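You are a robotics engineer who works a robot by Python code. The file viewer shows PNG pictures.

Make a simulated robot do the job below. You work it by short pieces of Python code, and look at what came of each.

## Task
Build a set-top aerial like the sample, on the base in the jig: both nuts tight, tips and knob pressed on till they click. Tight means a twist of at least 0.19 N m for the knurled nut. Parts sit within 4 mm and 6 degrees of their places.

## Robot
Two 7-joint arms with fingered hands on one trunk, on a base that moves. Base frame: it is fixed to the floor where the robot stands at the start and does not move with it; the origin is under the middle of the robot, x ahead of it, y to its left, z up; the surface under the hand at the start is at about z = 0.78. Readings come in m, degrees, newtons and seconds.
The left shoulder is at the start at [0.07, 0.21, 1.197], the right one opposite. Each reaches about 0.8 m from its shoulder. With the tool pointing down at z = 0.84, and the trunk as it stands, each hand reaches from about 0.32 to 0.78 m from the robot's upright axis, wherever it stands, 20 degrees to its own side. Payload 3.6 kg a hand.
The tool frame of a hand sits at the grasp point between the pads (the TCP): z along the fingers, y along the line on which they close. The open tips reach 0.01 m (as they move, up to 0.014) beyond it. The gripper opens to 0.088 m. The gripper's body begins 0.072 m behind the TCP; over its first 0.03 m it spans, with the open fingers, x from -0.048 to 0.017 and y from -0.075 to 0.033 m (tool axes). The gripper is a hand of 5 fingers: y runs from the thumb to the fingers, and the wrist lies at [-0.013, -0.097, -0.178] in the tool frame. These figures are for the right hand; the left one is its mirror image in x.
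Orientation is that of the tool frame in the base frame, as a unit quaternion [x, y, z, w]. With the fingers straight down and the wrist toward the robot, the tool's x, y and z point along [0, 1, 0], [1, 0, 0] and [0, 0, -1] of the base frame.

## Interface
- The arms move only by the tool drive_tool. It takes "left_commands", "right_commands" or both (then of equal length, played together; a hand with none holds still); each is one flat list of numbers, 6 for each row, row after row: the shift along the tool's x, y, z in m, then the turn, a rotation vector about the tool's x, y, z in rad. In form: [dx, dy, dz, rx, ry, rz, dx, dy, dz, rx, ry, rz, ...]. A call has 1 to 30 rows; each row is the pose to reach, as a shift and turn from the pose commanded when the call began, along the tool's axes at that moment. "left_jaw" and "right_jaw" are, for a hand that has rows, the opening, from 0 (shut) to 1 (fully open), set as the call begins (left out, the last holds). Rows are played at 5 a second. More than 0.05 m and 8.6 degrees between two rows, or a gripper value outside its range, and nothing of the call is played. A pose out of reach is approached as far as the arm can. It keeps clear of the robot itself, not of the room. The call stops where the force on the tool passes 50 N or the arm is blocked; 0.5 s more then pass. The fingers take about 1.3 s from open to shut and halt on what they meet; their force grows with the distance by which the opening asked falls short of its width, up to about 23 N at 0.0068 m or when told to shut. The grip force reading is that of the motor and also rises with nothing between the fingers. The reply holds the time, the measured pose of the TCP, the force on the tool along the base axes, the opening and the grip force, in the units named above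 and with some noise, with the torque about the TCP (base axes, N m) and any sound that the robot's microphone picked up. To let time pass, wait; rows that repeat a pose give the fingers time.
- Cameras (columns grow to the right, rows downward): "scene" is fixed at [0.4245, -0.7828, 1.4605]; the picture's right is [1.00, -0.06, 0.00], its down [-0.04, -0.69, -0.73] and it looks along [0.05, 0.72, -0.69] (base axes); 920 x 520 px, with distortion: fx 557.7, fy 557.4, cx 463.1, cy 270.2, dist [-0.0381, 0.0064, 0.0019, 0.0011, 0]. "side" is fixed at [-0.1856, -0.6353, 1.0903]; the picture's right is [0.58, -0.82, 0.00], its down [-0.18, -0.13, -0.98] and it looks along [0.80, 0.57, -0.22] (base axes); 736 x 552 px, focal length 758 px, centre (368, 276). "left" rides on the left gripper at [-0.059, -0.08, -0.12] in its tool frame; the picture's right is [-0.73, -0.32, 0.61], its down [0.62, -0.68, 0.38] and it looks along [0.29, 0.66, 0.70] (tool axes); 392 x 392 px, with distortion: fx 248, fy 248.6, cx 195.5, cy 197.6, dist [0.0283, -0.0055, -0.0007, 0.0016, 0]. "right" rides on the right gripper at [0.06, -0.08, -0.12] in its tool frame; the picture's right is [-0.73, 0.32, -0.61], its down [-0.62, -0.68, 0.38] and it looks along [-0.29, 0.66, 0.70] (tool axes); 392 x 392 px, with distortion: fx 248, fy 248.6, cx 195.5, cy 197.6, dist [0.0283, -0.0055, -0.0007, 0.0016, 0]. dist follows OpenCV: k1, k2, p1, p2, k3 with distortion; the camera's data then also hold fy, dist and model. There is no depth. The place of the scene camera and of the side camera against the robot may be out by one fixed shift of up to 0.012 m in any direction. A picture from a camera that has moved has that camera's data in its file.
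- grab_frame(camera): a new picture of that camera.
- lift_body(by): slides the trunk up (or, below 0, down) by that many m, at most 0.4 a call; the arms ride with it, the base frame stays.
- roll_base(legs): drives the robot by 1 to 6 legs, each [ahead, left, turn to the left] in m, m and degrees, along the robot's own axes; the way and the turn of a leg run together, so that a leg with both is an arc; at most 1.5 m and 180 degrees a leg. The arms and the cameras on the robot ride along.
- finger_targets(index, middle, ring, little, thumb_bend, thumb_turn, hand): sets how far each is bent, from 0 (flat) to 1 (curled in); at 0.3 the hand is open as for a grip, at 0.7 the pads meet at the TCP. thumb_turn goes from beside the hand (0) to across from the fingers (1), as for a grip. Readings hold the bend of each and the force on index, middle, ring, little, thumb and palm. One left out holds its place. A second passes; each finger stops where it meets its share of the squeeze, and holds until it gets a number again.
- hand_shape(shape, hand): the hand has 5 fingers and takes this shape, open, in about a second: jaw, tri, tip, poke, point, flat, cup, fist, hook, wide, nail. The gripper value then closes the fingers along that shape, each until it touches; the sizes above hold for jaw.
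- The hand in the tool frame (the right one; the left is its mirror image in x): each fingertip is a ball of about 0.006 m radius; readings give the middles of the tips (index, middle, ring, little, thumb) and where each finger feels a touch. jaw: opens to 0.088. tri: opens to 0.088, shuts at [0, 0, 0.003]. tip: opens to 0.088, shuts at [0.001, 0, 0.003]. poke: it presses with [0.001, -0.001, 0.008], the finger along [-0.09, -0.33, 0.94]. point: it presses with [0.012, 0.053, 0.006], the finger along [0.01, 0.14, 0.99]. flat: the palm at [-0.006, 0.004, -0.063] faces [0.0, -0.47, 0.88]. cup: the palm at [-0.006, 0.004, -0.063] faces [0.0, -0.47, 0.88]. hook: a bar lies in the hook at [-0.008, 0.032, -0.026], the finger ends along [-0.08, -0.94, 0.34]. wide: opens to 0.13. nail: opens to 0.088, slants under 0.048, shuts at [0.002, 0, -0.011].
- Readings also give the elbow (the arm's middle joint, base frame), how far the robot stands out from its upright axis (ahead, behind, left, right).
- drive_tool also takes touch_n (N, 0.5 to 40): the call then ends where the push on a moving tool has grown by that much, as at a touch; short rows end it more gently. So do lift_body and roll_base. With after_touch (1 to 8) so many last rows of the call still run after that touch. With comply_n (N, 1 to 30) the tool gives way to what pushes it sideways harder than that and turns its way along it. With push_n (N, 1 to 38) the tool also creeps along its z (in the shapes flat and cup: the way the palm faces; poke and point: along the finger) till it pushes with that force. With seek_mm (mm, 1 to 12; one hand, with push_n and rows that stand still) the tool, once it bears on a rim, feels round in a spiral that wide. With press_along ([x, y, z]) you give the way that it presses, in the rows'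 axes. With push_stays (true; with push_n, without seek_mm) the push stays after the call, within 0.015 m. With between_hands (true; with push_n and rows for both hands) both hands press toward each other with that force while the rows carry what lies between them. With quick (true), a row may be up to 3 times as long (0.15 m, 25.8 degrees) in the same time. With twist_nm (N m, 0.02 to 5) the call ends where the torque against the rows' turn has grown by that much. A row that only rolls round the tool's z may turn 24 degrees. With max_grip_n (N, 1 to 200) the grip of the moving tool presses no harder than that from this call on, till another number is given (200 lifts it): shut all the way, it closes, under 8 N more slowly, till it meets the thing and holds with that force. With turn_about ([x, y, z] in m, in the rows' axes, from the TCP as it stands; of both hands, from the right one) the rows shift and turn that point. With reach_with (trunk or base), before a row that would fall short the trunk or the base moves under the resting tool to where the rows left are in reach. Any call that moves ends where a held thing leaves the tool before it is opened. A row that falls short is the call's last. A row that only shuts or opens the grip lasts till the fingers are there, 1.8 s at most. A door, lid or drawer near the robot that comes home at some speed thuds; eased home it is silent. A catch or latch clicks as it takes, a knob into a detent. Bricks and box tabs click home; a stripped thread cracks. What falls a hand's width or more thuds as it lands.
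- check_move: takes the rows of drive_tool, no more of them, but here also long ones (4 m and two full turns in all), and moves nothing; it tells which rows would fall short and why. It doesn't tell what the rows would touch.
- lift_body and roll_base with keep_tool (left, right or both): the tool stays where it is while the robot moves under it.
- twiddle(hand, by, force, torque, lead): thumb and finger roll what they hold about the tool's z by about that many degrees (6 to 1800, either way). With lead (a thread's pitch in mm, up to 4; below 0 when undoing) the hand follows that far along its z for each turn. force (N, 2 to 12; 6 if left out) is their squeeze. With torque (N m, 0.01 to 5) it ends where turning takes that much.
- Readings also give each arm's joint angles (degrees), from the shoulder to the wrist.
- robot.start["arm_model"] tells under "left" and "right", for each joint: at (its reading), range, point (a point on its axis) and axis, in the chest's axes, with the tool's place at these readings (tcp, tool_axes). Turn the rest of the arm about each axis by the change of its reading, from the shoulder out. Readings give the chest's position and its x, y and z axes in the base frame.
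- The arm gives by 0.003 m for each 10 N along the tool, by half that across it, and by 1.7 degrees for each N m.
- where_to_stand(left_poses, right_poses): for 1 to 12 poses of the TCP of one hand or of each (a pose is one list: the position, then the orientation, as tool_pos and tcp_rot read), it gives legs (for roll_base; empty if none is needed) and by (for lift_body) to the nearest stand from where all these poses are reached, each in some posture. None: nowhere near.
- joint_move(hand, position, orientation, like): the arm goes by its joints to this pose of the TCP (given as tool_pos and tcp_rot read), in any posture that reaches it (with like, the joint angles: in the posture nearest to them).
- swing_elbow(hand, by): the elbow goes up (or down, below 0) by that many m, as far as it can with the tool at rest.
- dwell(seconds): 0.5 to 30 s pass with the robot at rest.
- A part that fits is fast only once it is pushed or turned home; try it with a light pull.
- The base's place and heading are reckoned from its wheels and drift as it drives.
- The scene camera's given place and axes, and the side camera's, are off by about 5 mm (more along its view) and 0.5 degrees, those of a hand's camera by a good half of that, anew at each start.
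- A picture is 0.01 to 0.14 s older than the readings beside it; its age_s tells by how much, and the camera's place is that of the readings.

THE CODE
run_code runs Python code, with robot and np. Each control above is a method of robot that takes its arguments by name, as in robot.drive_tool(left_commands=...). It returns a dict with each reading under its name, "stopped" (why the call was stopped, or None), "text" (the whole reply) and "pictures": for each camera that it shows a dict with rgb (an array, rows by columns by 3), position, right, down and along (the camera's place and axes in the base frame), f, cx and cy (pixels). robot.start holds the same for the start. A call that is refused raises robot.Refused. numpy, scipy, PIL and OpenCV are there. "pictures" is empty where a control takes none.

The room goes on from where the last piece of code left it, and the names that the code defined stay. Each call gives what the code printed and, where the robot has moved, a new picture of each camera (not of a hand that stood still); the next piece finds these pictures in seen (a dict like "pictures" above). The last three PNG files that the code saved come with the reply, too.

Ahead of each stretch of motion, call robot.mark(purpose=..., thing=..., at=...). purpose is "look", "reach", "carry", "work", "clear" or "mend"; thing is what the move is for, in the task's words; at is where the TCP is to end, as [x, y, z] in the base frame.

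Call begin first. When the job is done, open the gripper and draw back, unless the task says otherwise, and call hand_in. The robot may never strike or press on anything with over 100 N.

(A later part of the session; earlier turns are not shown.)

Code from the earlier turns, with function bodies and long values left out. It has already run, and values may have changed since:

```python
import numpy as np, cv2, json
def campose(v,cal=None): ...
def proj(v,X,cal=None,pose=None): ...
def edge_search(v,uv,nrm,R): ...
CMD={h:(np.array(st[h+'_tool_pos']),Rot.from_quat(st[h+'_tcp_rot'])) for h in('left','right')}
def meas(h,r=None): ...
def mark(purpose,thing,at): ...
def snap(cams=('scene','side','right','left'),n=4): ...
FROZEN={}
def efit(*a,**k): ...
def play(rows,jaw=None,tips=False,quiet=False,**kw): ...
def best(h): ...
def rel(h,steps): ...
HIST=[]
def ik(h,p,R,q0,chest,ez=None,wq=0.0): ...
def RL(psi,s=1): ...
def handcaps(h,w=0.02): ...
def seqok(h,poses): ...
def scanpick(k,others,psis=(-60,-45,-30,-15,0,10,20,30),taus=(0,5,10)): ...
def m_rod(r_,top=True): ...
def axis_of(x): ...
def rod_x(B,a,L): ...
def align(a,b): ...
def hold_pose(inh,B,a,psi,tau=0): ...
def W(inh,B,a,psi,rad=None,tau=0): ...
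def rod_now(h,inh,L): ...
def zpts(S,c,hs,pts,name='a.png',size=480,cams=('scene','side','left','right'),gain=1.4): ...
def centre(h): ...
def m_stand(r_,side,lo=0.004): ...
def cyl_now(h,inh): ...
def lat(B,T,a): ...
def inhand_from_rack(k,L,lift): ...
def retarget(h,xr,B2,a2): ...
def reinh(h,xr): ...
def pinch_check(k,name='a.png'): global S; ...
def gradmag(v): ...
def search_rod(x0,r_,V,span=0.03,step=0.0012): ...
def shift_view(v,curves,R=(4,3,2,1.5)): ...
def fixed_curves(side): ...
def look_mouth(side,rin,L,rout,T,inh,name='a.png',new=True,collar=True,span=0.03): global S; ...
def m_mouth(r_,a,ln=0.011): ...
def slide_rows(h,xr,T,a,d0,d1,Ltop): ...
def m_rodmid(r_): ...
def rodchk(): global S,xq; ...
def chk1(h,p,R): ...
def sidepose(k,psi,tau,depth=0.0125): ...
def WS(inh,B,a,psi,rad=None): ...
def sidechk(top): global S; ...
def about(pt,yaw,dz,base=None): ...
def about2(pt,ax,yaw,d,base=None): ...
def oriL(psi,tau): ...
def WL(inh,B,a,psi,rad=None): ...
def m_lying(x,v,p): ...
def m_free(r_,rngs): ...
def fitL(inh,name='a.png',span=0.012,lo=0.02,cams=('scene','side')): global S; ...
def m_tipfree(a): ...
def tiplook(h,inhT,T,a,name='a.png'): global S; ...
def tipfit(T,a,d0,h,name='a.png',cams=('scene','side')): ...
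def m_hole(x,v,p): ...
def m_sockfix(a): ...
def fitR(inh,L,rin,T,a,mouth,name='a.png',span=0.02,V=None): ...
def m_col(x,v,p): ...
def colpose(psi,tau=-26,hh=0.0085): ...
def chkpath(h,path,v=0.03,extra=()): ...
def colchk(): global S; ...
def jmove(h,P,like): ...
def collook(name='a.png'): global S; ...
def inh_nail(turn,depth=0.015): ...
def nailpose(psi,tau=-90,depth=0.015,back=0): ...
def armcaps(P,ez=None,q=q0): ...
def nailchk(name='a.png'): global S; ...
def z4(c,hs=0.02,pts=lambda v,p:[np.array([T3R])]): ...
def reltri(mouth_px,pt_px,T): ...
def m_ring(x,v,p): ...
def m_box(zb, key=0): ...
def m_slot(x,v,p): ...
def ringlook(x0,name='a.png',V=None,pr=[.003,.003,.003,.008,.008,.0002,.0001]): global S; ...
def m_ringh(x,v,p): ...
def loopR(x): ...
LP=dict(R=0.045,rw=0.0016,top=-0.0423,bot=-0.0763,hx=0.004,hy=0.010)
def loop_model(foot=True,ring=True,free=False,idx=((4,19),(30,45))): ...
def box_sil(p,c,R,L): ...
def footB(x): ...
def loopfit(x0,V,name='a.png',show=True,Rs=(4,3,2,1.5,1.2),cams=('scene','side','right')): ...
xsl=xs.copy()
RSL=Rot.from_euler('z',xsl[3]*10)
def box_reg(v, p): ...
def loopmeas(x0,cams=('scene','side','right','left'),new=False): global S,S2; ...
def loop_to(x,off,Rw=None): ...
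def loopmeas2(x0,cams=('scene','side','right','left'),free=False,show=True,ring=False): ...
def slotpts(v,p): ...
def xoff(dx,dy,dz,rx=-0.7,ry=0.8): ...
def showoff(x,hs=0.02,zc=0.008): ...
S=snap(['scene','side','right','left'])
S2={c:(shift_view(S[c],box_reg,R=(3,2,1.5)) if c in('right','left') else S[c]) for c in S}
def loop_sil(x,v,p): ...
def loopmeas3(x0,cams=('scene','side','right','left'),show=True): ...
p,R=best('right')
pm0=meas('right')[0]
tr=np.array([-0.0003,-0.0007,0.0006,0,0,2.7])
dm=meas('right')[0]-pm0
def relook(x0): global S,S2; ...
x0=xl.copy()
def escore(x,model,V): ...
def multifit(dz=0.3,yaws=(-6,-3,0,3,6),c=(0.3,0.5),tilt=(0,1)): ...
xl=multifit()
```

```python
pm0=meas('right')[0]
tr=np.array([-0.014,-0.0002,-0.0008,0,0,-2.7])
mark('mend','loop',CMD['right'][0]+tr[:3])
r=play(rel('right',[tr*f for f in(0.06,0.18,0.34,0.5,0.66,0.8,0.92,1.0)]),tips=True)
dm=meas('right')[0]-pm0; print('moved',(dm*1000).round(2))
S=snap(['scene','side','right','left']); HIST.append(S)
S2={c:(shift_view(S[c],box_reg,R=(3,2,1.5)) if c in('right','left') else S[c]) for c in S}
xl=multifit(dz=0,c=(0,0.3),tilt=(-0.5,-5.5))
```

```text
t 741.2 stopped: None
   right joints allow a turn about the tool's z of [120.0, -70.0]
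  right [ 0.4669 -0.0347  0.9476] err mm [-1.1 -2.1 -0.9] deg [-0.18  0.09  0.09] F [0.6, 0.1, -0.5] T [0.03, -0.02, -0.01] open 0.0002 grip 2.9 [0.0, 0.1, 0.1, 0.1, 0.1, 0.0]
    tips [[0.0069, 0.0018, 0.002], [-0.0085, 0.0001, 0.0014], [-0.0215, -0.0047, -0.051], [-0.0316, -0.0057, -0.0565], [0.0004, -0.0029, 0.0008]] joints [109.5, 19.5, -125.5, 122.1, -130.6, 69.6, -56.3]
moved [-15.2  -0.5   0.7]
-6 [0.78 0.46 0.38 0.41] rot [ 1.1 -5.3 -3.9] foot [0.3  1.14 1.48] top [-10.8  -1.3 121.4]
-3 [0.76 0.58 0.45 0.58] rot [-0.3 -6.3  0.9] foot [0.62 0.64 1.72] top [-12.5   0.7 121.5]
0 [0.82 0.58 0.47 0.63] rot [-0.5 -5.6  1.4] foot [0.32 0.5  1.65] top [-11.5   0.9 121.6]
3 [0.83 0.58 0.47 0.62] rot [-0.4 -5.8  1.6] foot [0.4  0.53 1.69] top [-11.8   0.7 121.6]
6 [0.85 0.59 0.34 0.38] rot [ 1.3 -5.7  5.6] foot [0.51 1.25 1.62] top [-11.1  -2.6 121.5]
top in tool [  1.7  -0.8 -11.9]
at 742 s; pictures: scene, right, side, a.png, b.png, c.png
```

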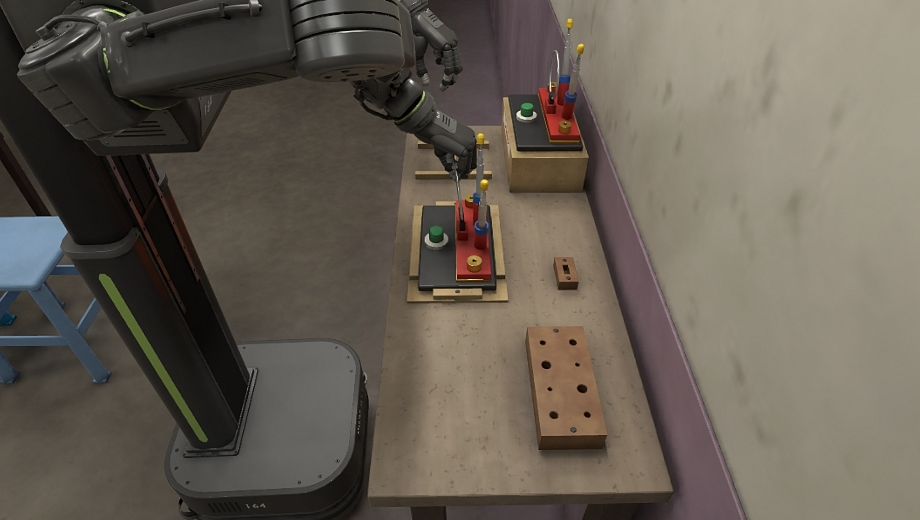

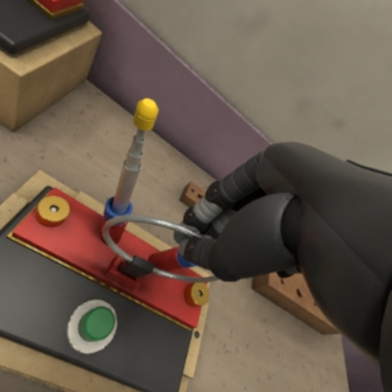

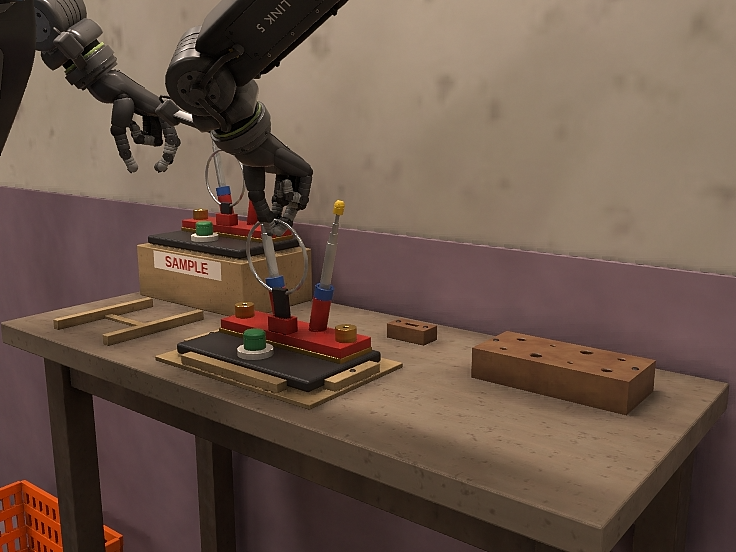

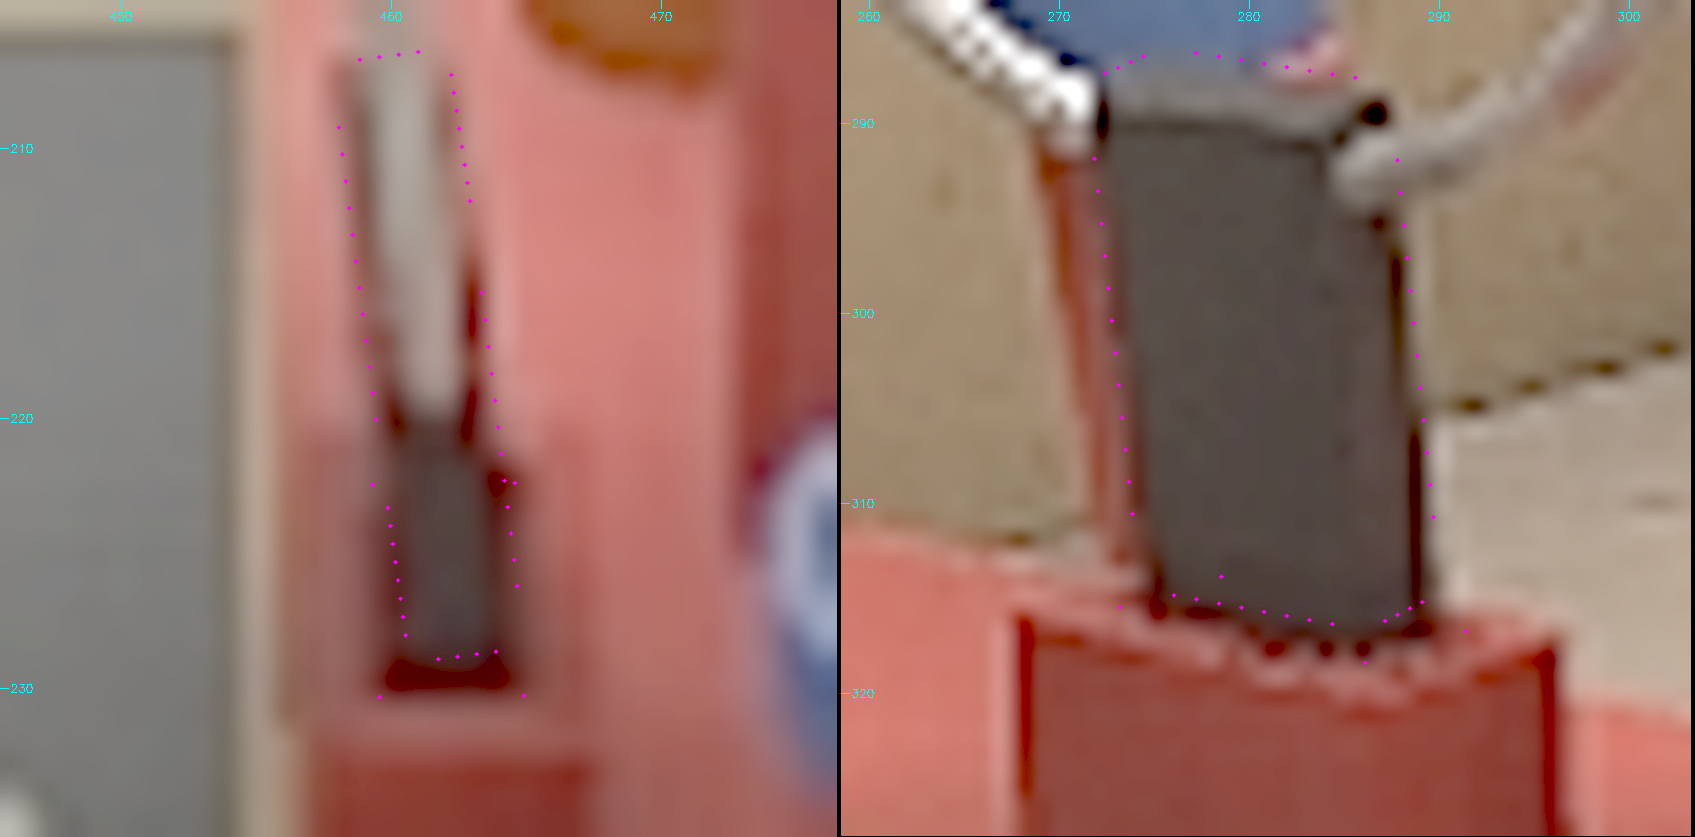

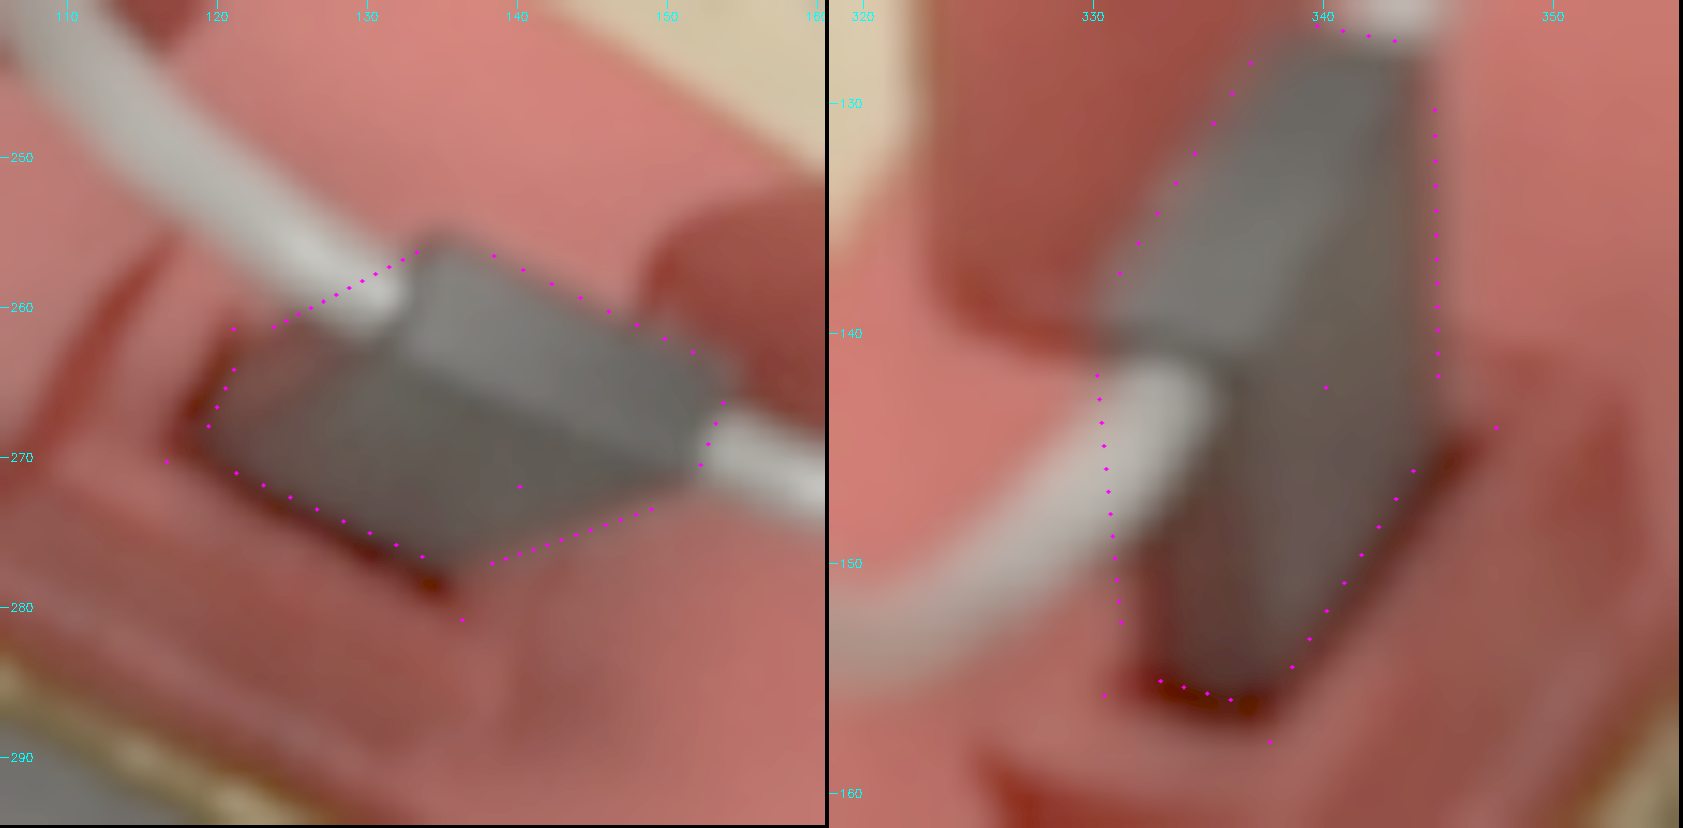

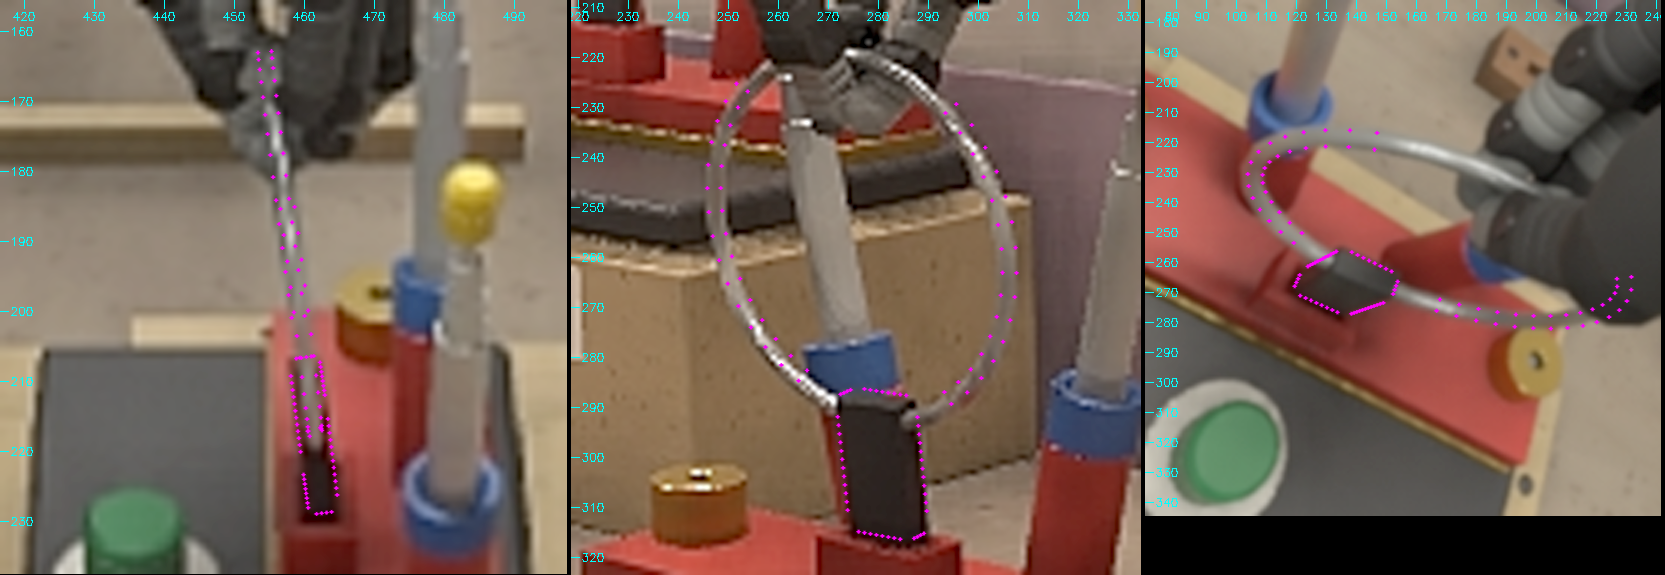

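```python
pm0=meas('right')[0]
tr=np.array([-0.007,0.0,-0.0003,0,0,-3.0])
mark('mend','loop',CMD['right'][0]+tr[:3])
r=play(rel('right',[tr*f for f in(0.1,0.3,0.55,0.78,0.93,1.0)]),tips=True)
dm=meas('right')[0]-pm0; print('moved',(dm*1000).round(2))
S=snap(['scene','side','right','left']); HIST.append(S)
S2={c:(shift_view(S[c],box_reg,R=(3,2,1.5)) if c in('right','left') else S[c]) for c in S}
xl=multifit(dz=0,c=(-0.3,0.3),tilt=(-0.5,-9))
```

```text
t 743.4 stopped: None
   right joints allow a turn about the tool's z of [270.0, -70.0]
  right [ 0.4614 -0.0343  0.9465] err mm [ 0.4 -1.7 -1.7] deg [-0.28 -0.14 -0.02] F [-0.4, 0.6, -0.1] T [-0.01, -0.01, -0.02] open 0.0002 grip 3.1 [0.0, 0.0, 0.1, 0.0, 0.1, 0.0]
    tips [[0.0069, 0.0018, 0.002], [-0.0085, 0.0001, 0.0014], [-0.0215, -0.0047, -0.051], [-0.0316, -0.0057, -0.0565], [0.0004, -0.0029, 0.0008]] joints [109.2, 18.6, -124.9, 123.1, -129.8, 72.8, -53.1]
moved [-5.5  0.4 -1.1]
-6 [0.48 0.57 0.36 0.34] rot [-0.7 -9.6 -6.2] foot [ 0.42 -0.14 -1.84] top [-19.7   1.6 117. ]
-3 [0.72 0.59 0.49 0.63] rot [-0.3 -8.6 -1.9] foot [-0.65 -0.19  2.27] top [-18.7   0.1 121.4]
0 [0.72 0.59 0.49 0.63] rot [-0.3 -8.6 -1.9] foot [-0.65 -0.2   2.27] top [-18.6   0.1 121.4]
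3 [0.5  0.46 0.31 0.44] rot [-1.  -8.9  3.3] foot [-0.81 -0.47  2.76] top [-19.6   0.4 121.8]
6 [0.51 0.47 0.34 0.4 ] rot [-1.9 -8.2  4.5] foot [-1.21 -0.95  2.61] top [-18.6   1.8 121.8]
top in tool [  0.9  -1.  -12.5]
at 743 s; pictures: scene, right, side, a.png, b.png, c.png
```

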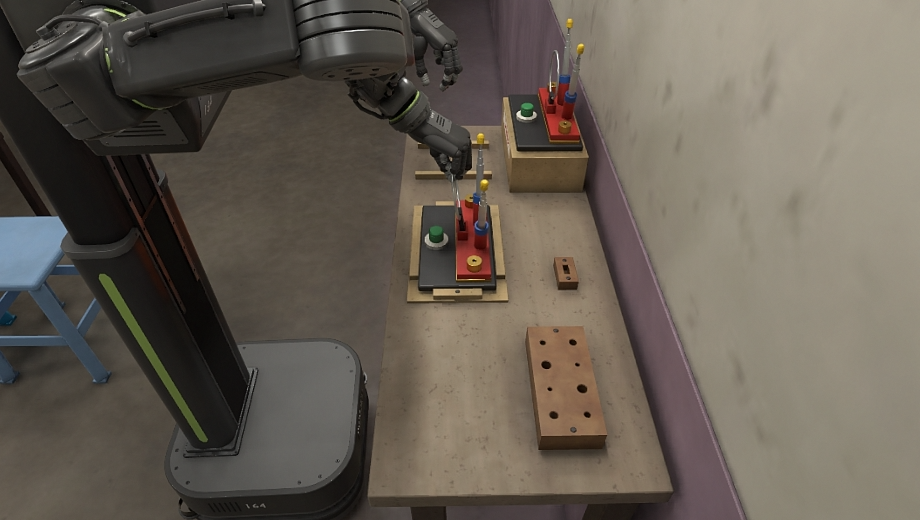

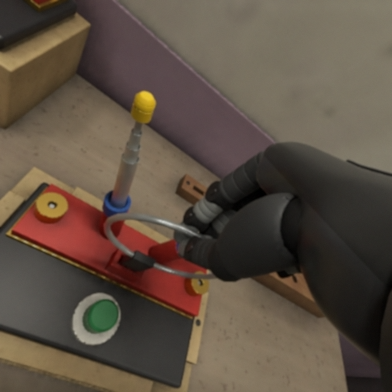

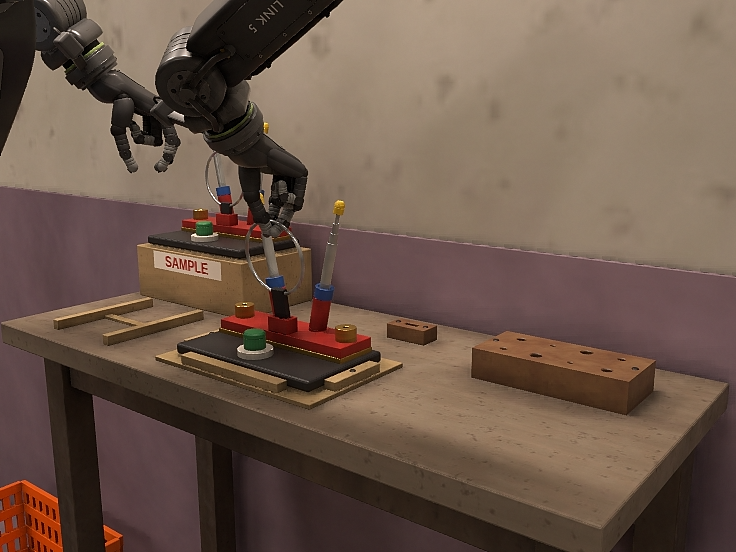

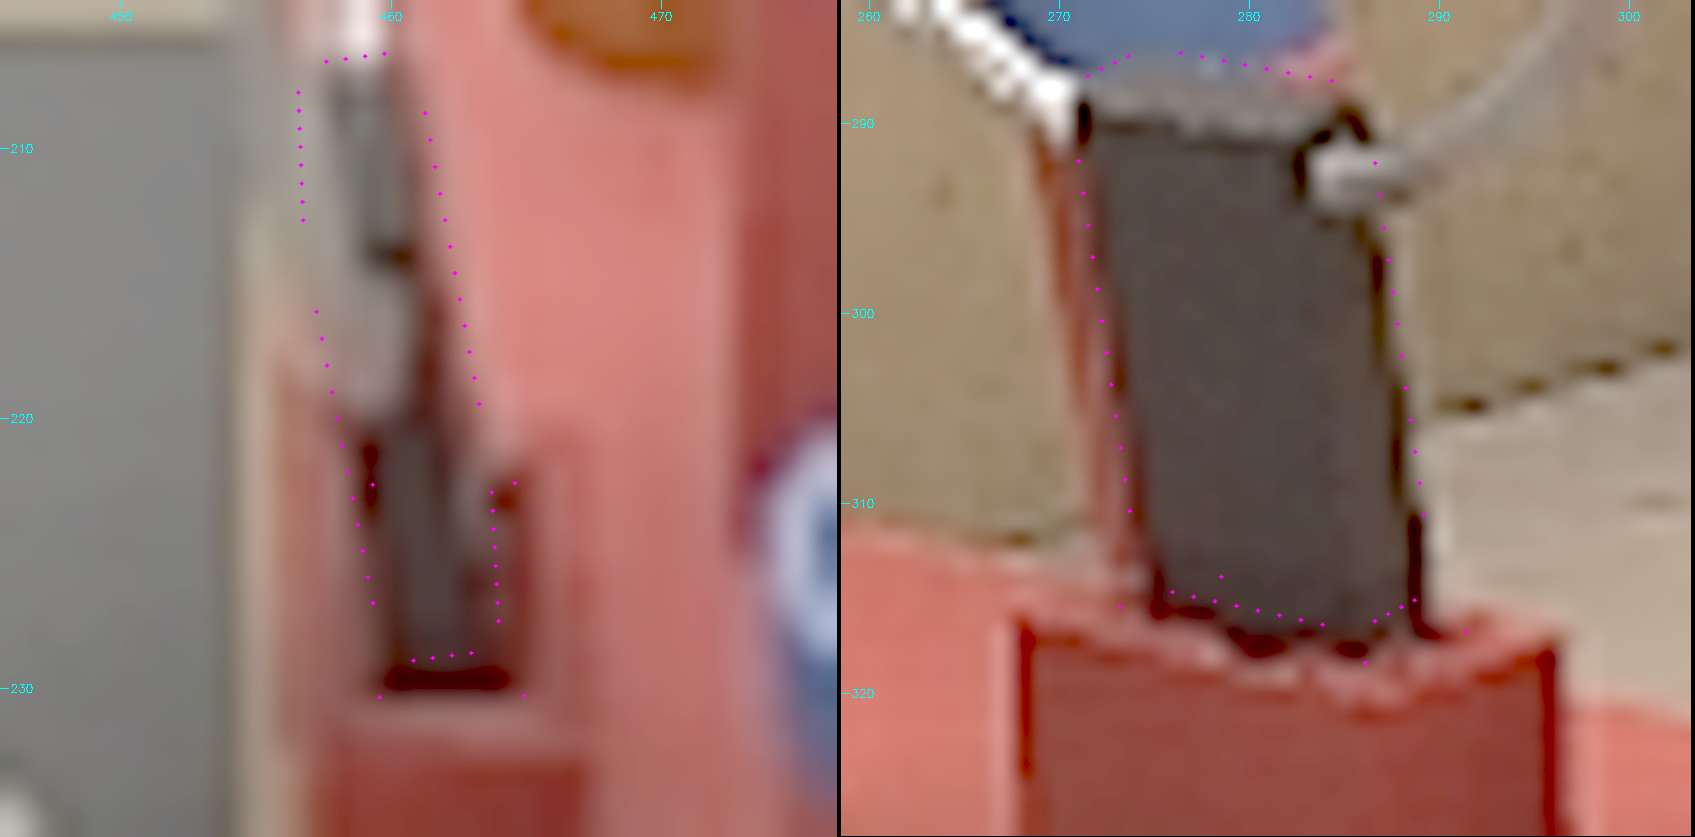

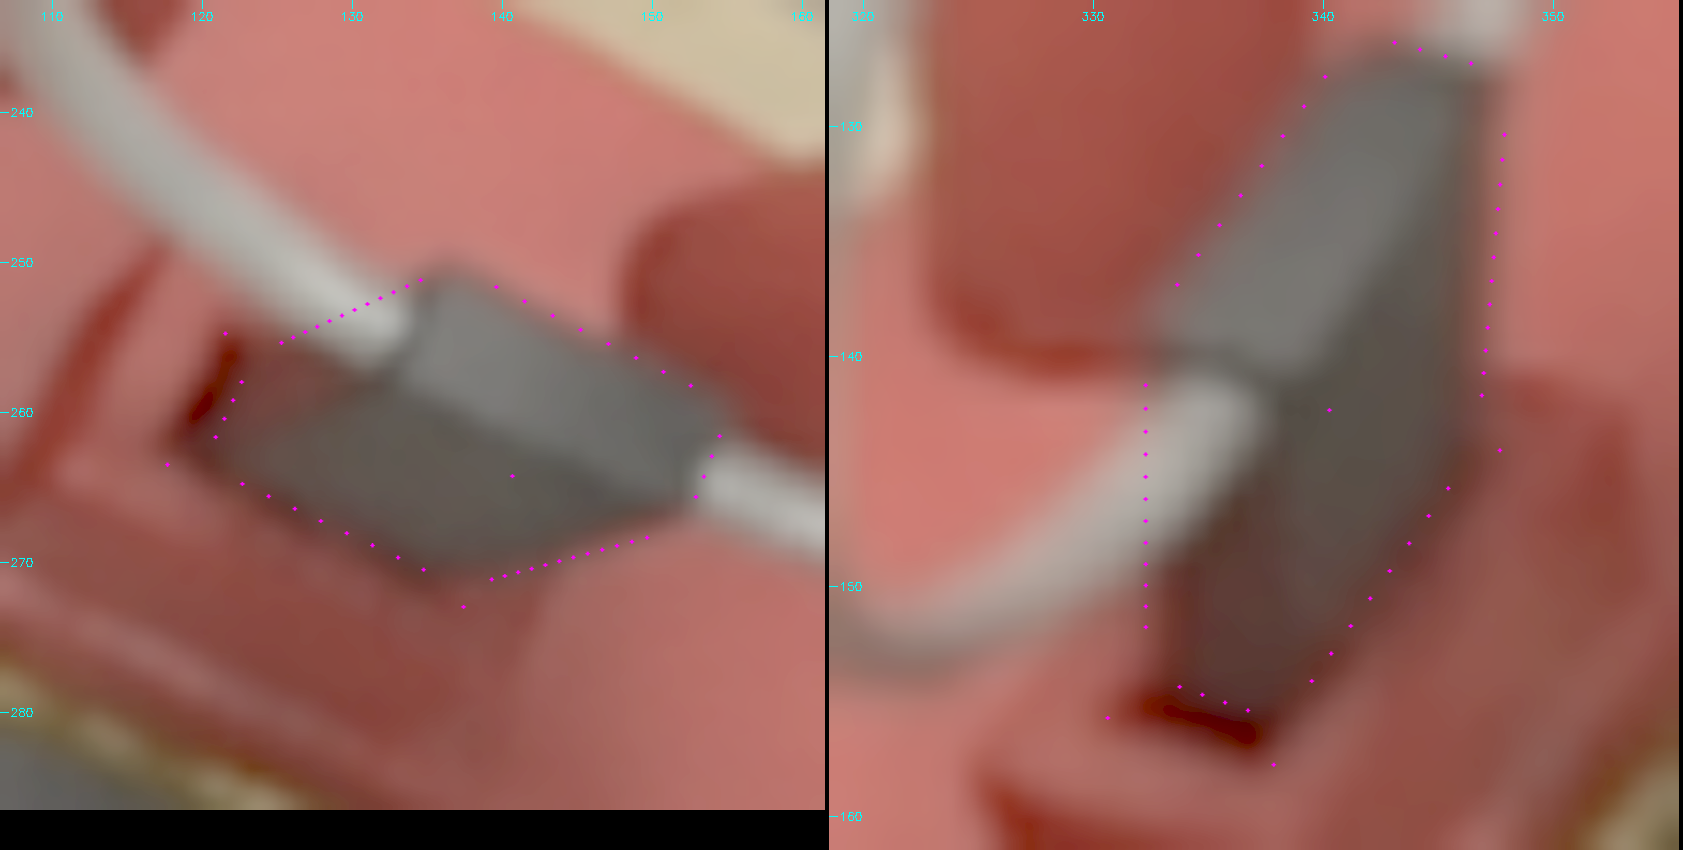

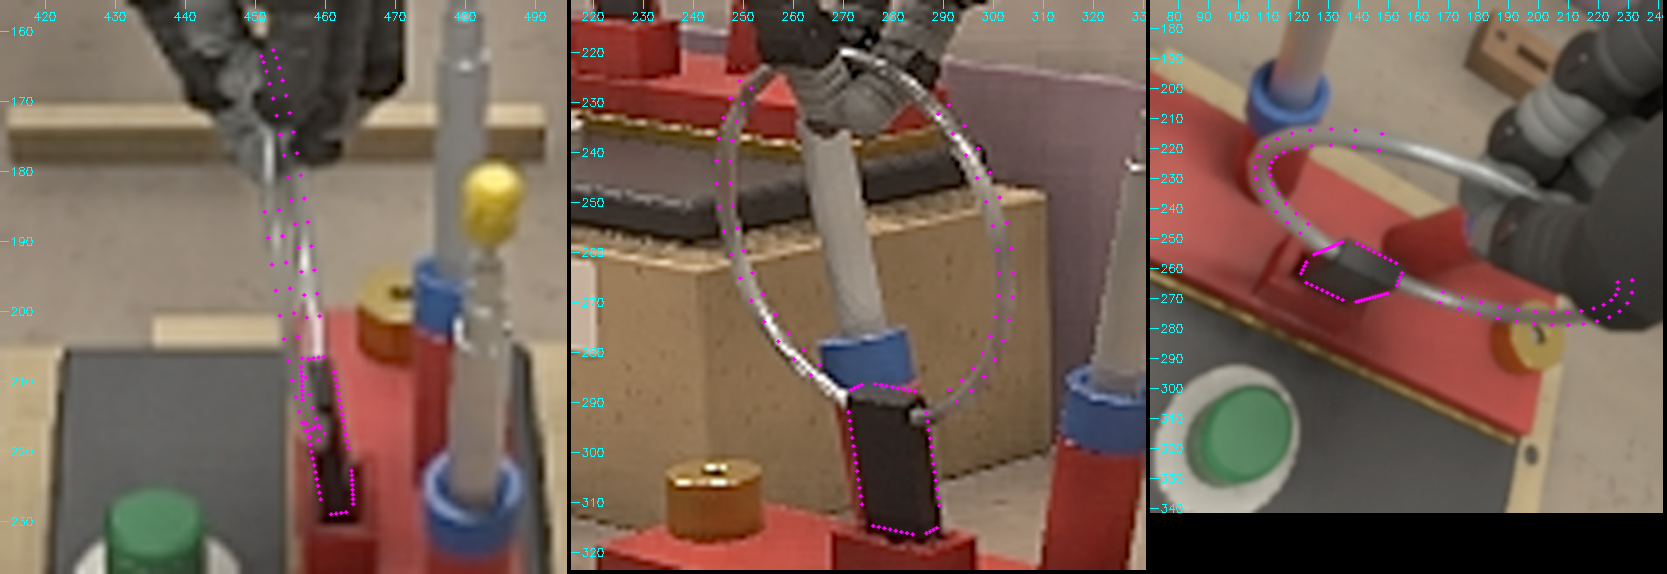

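```python
pm0=meas('right')[0]
st_=[(0.0003,0,-0.001),(0.001,0,-0.0025),(0.0025,0,-0.004),(0.0045,0,-0.0053),(0.0065,0,-0.0063),(0.008,0,-0.007)]
mark('carry','loop',CMD['right'][0]+[0.0185,0,-0.017])
r=play(rel('right',st_),tips=True)
dm=meas('right')[0]-pm0; print('moved',(dm*1000).round(2))
S=snap(['scene','side','right','left']); HIST.append(S)
S2={c:(shift_view(S[c],box_reg,R=(3,2,1.5)) if c in('right','left') else S[c]) for c in S}
xl=multifit(dz=-4.5,c=(0,0),tilt=(-0.3,-5),yaws=(-5,-2,1))
```

```text
t 744.9 stopped: None
   right joints allow a turn about the tool's z of [120.0, -70.0]
  right [ 0.4678 -0.0358  0.9398] err mm [-1.2 -3.2 -1.4] deg [-0.28 -0.14 -0.02] F [0.2, -0.2, -0.2] T [0.01, 0.0, 0.0] open 0.0002 grip 2.7 [0.0, 0.1, 0.0, 0.1, 0.0, 0.1]
    tips [[0.0069, 0.0018, 0.002], [-0.0085, 0.0001, 0.0014], [-0.0215, -0.0047, -0.051], [-0.0316, -0.0057, -0.0565], [0.0004, -0.0029, 0.0008]] joints [108.1, 18.4, -125.5, 121.0, -130.5, 71.7, -53.8]
moved [ 6.4 -1.5 -6.7]
-5 [0.87 0.7  0.19 0.58] rot [-0.1 -5.4 -2.2] foot [ 0.51  0.1  -6.41] top [-10.9   0.1 113.5]
-2 [0.87 0.68 0.15 0.66] rot [-0.3 -5.1 -1.7] foot [ 0.42  0.06 -6.45] top [-10.3   0.5 113.6]
1 [0.81 0.61 0.2  0.47] rot [-0.5 -3.6 -0. ] foot [-0.25 -0.2  -6.35] top [ -7.9   0.6 113.9]
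top in tool [  2.2  -0.1 -11.6]
at 745 s; pictures: scene, right, side, a.png, b.png, c.png
```

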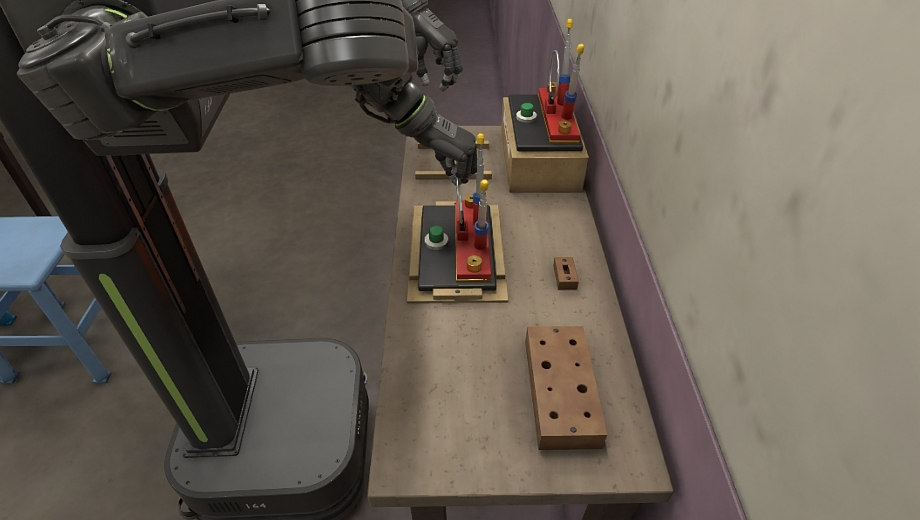

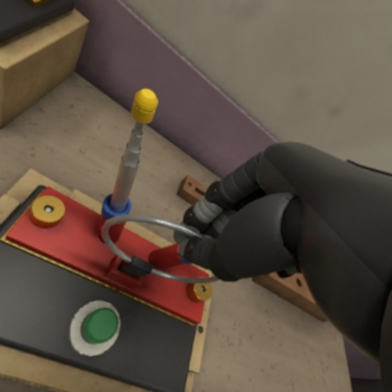

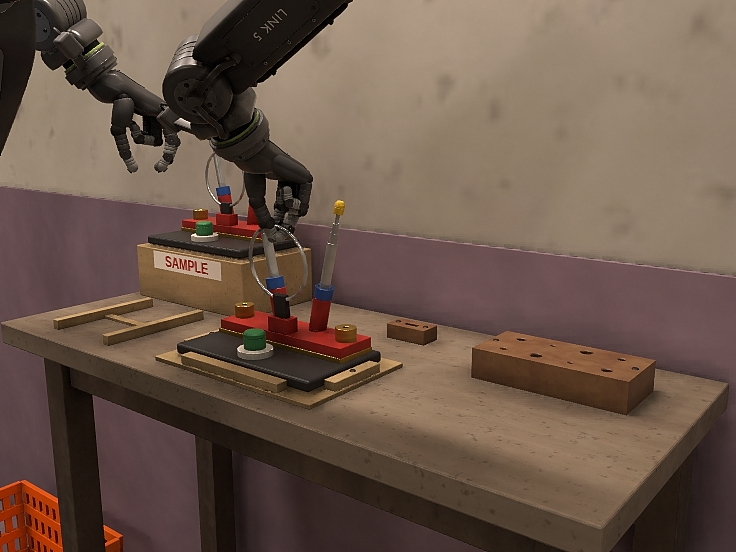

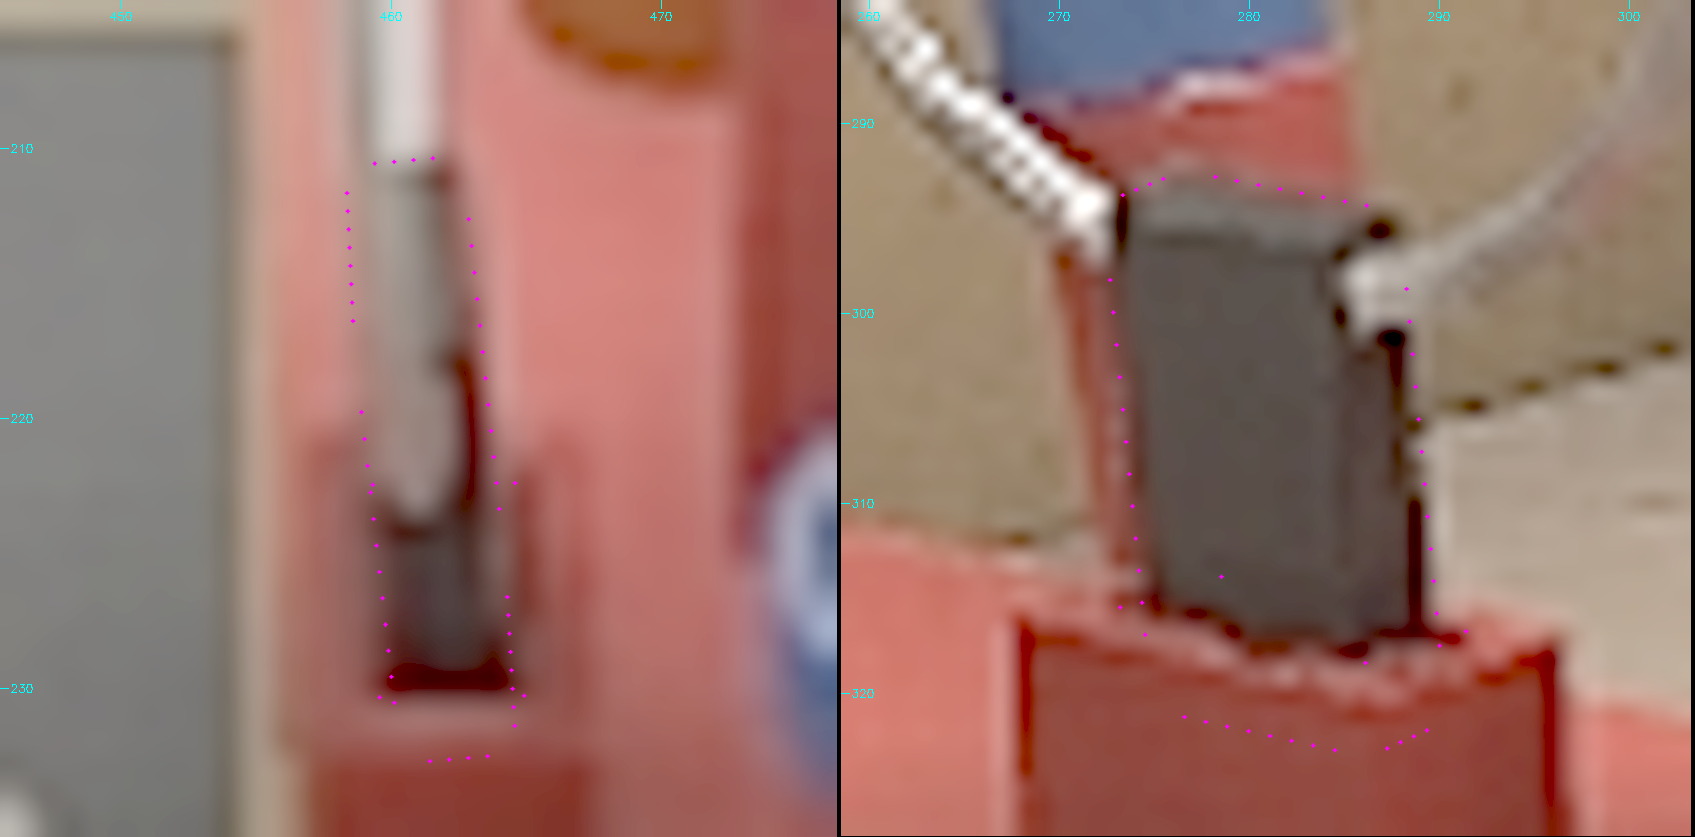

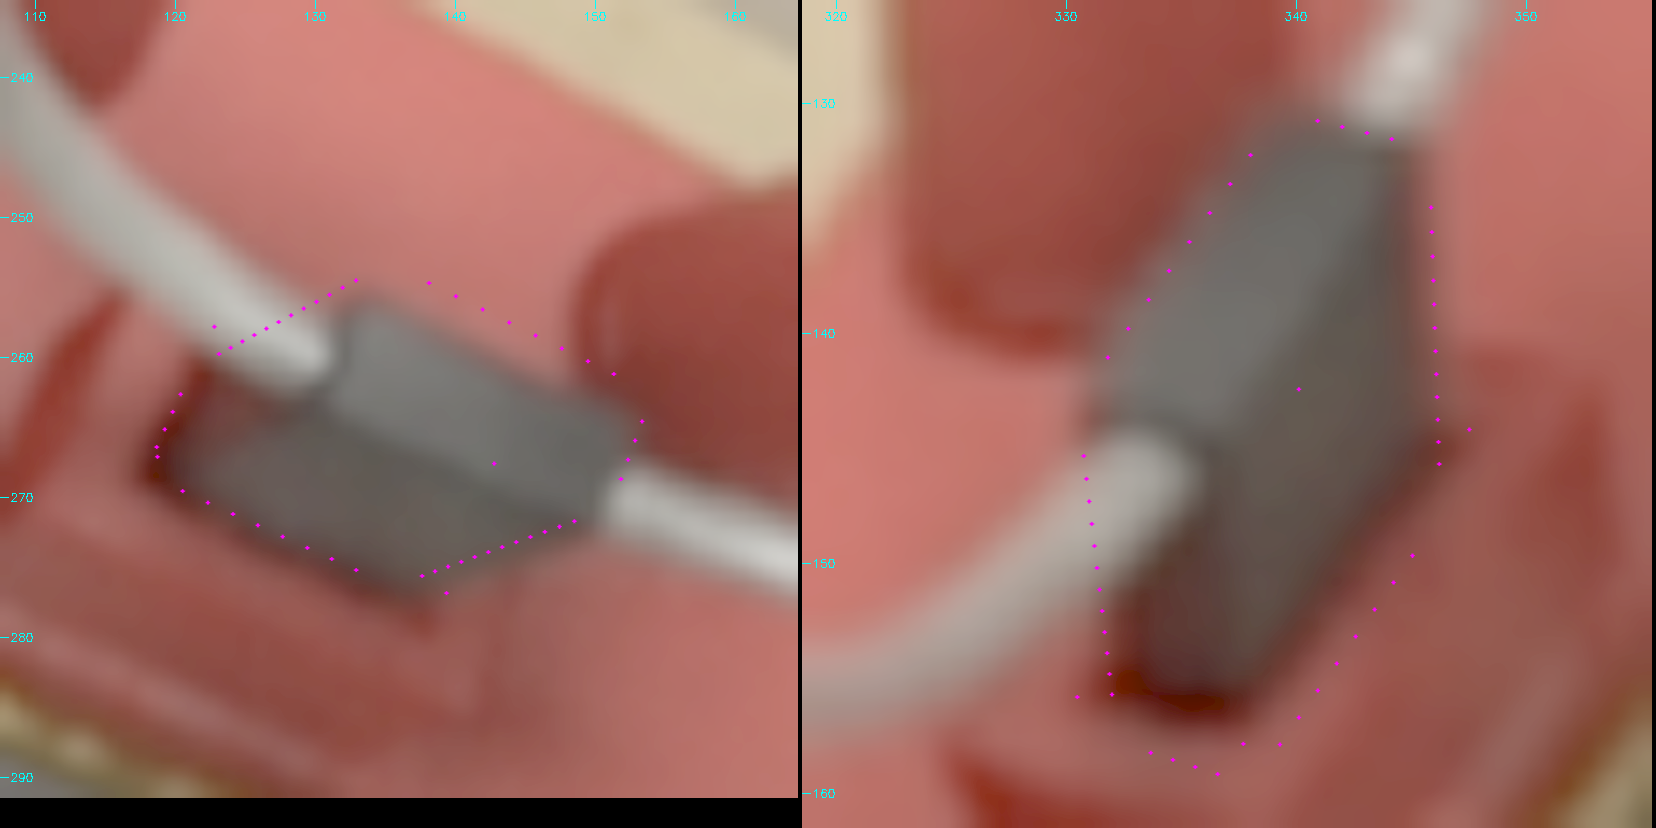

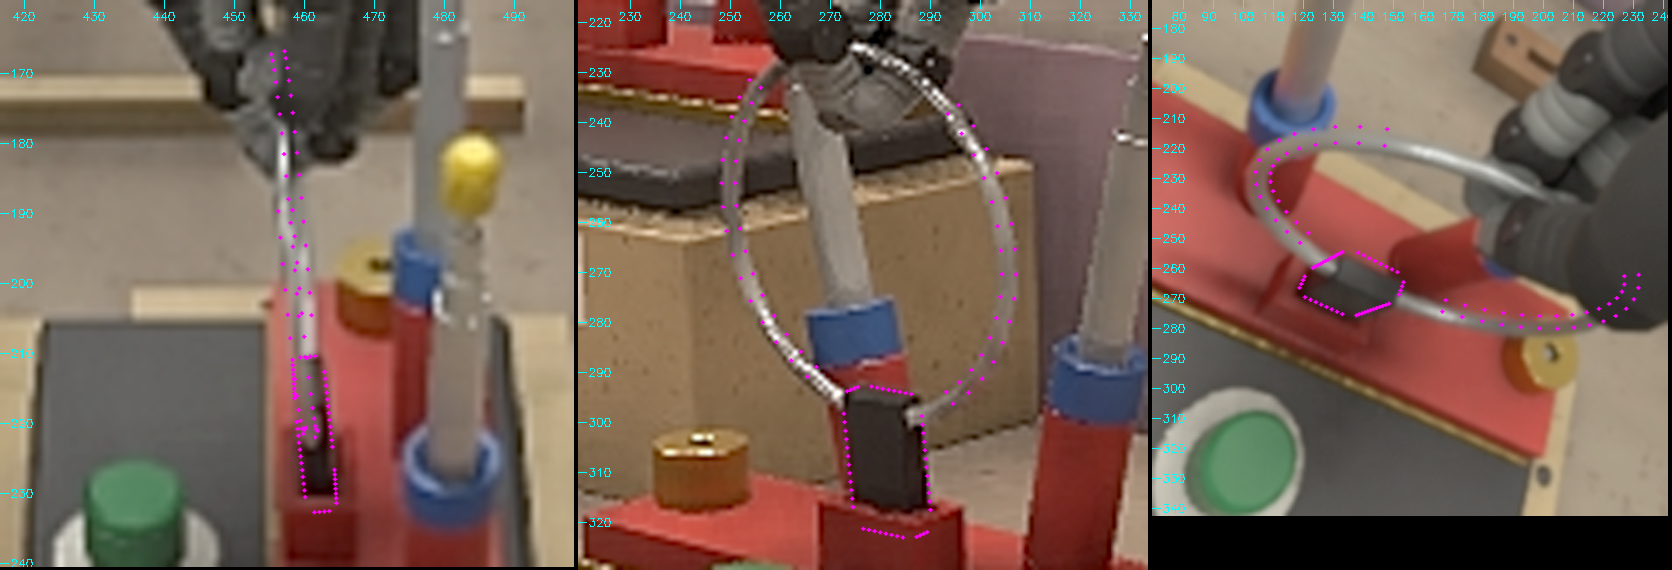

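```python
pm0=meas('right')[0]
st_=[(0.001,0,-0.0005),(0.003,0,-0.0018),(0.0055,0,-0.0037),(0.008,0,-0.006),(0.0097,0,-0.0083),(0.0103,0,-0.0103),(0.0103,0,-0.0118),(0.0103,0,-0.0125)]
mark('carry','loop',CMD['right'][0]+st_[-1])
r=play(rel('right',st_),tips=True,touch_n=3)
dm=meas('right')[0]-pm0; print('moved',(dm*1000).round(2))
S=snap(['scene','side','right','left']); HIST.append(S)
S2={c:(shift_view(S[c],box_reg,R=(2,1.5)) if c in('right','left') else S[c]) for c in S}
def loop_in(x,v,p):
    out=loop_model(foot=False,idx=((4,17),(32,45)))(x,v,p) if v['cam']!='scene' else []
    F=loop_model(ring=False)(x,v,p); k=(p.tobytes(),'hi')
    if k not in FROZEN: FROZEN[k]=[np.where(c[:,2]>xsl[2]+0.002)[0] for c in F]
    return out+[c[i] for c,i in zip(F,FROZEN[k]) if len(i)>2]
loop_sil=loop_in
xl=multifit(dz=-16.5,c=(0,0),tilt=(0,0),yaws=(-5,-2,1))
```

```text
t 747.0 stopped: None
   right joints allow a turn about the tool's z of [110.0, -70.0]
  right [ 0.4781 -0.034   0.9264] err mm [-1.2 -1.4 -2.3] deg [-0.28 -0.14 -0.02] F [0.5, -0.2, -0.2] T [0.03, 0.01, -0.01] open 0.0002 grip 3.1 [0.0, 0.0, 0.0, 0.0, 0.0, 0.0]
    tips [[0.0069, 0.0018, 0.002], [-0.0085, 0.0001, 0.0014], [-0.0215, -0.0047, -0.051], [-0.0316, -0.0057, -0.0565], [0.0004, -0.0029, 0.0008]] joints [106.3, 17.9, -126.3, 118.2, -132.0, 70.3, -54.5]
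moved [ 10.3   1.8 -13.4]
-5 [0.76 0.55 0.23 0.36] rot [ 2.  -1.  -3.5] foot [  0.69   0.84 -15.98] top [ -1.4  -3.3 104.4]
-2 [0.87 0.62 0.45 0.56] rot [ 0.4 -0.2 -0.8] foot [  0.3    0.02 -16.13] top [ -0.1  -0.7 104.4]
1 [0.87 0.63 0.45 0.56] rot [ 0.4 -0.2 -0.8] foot [  0.29   0.04 -16.1 ] top [ -0.1  -0.7 104.4]
top in tool [  0.1  -0.1 -15.2]
at 747 s; pictures: scene, right, side, a.png, b.png, c.png
```

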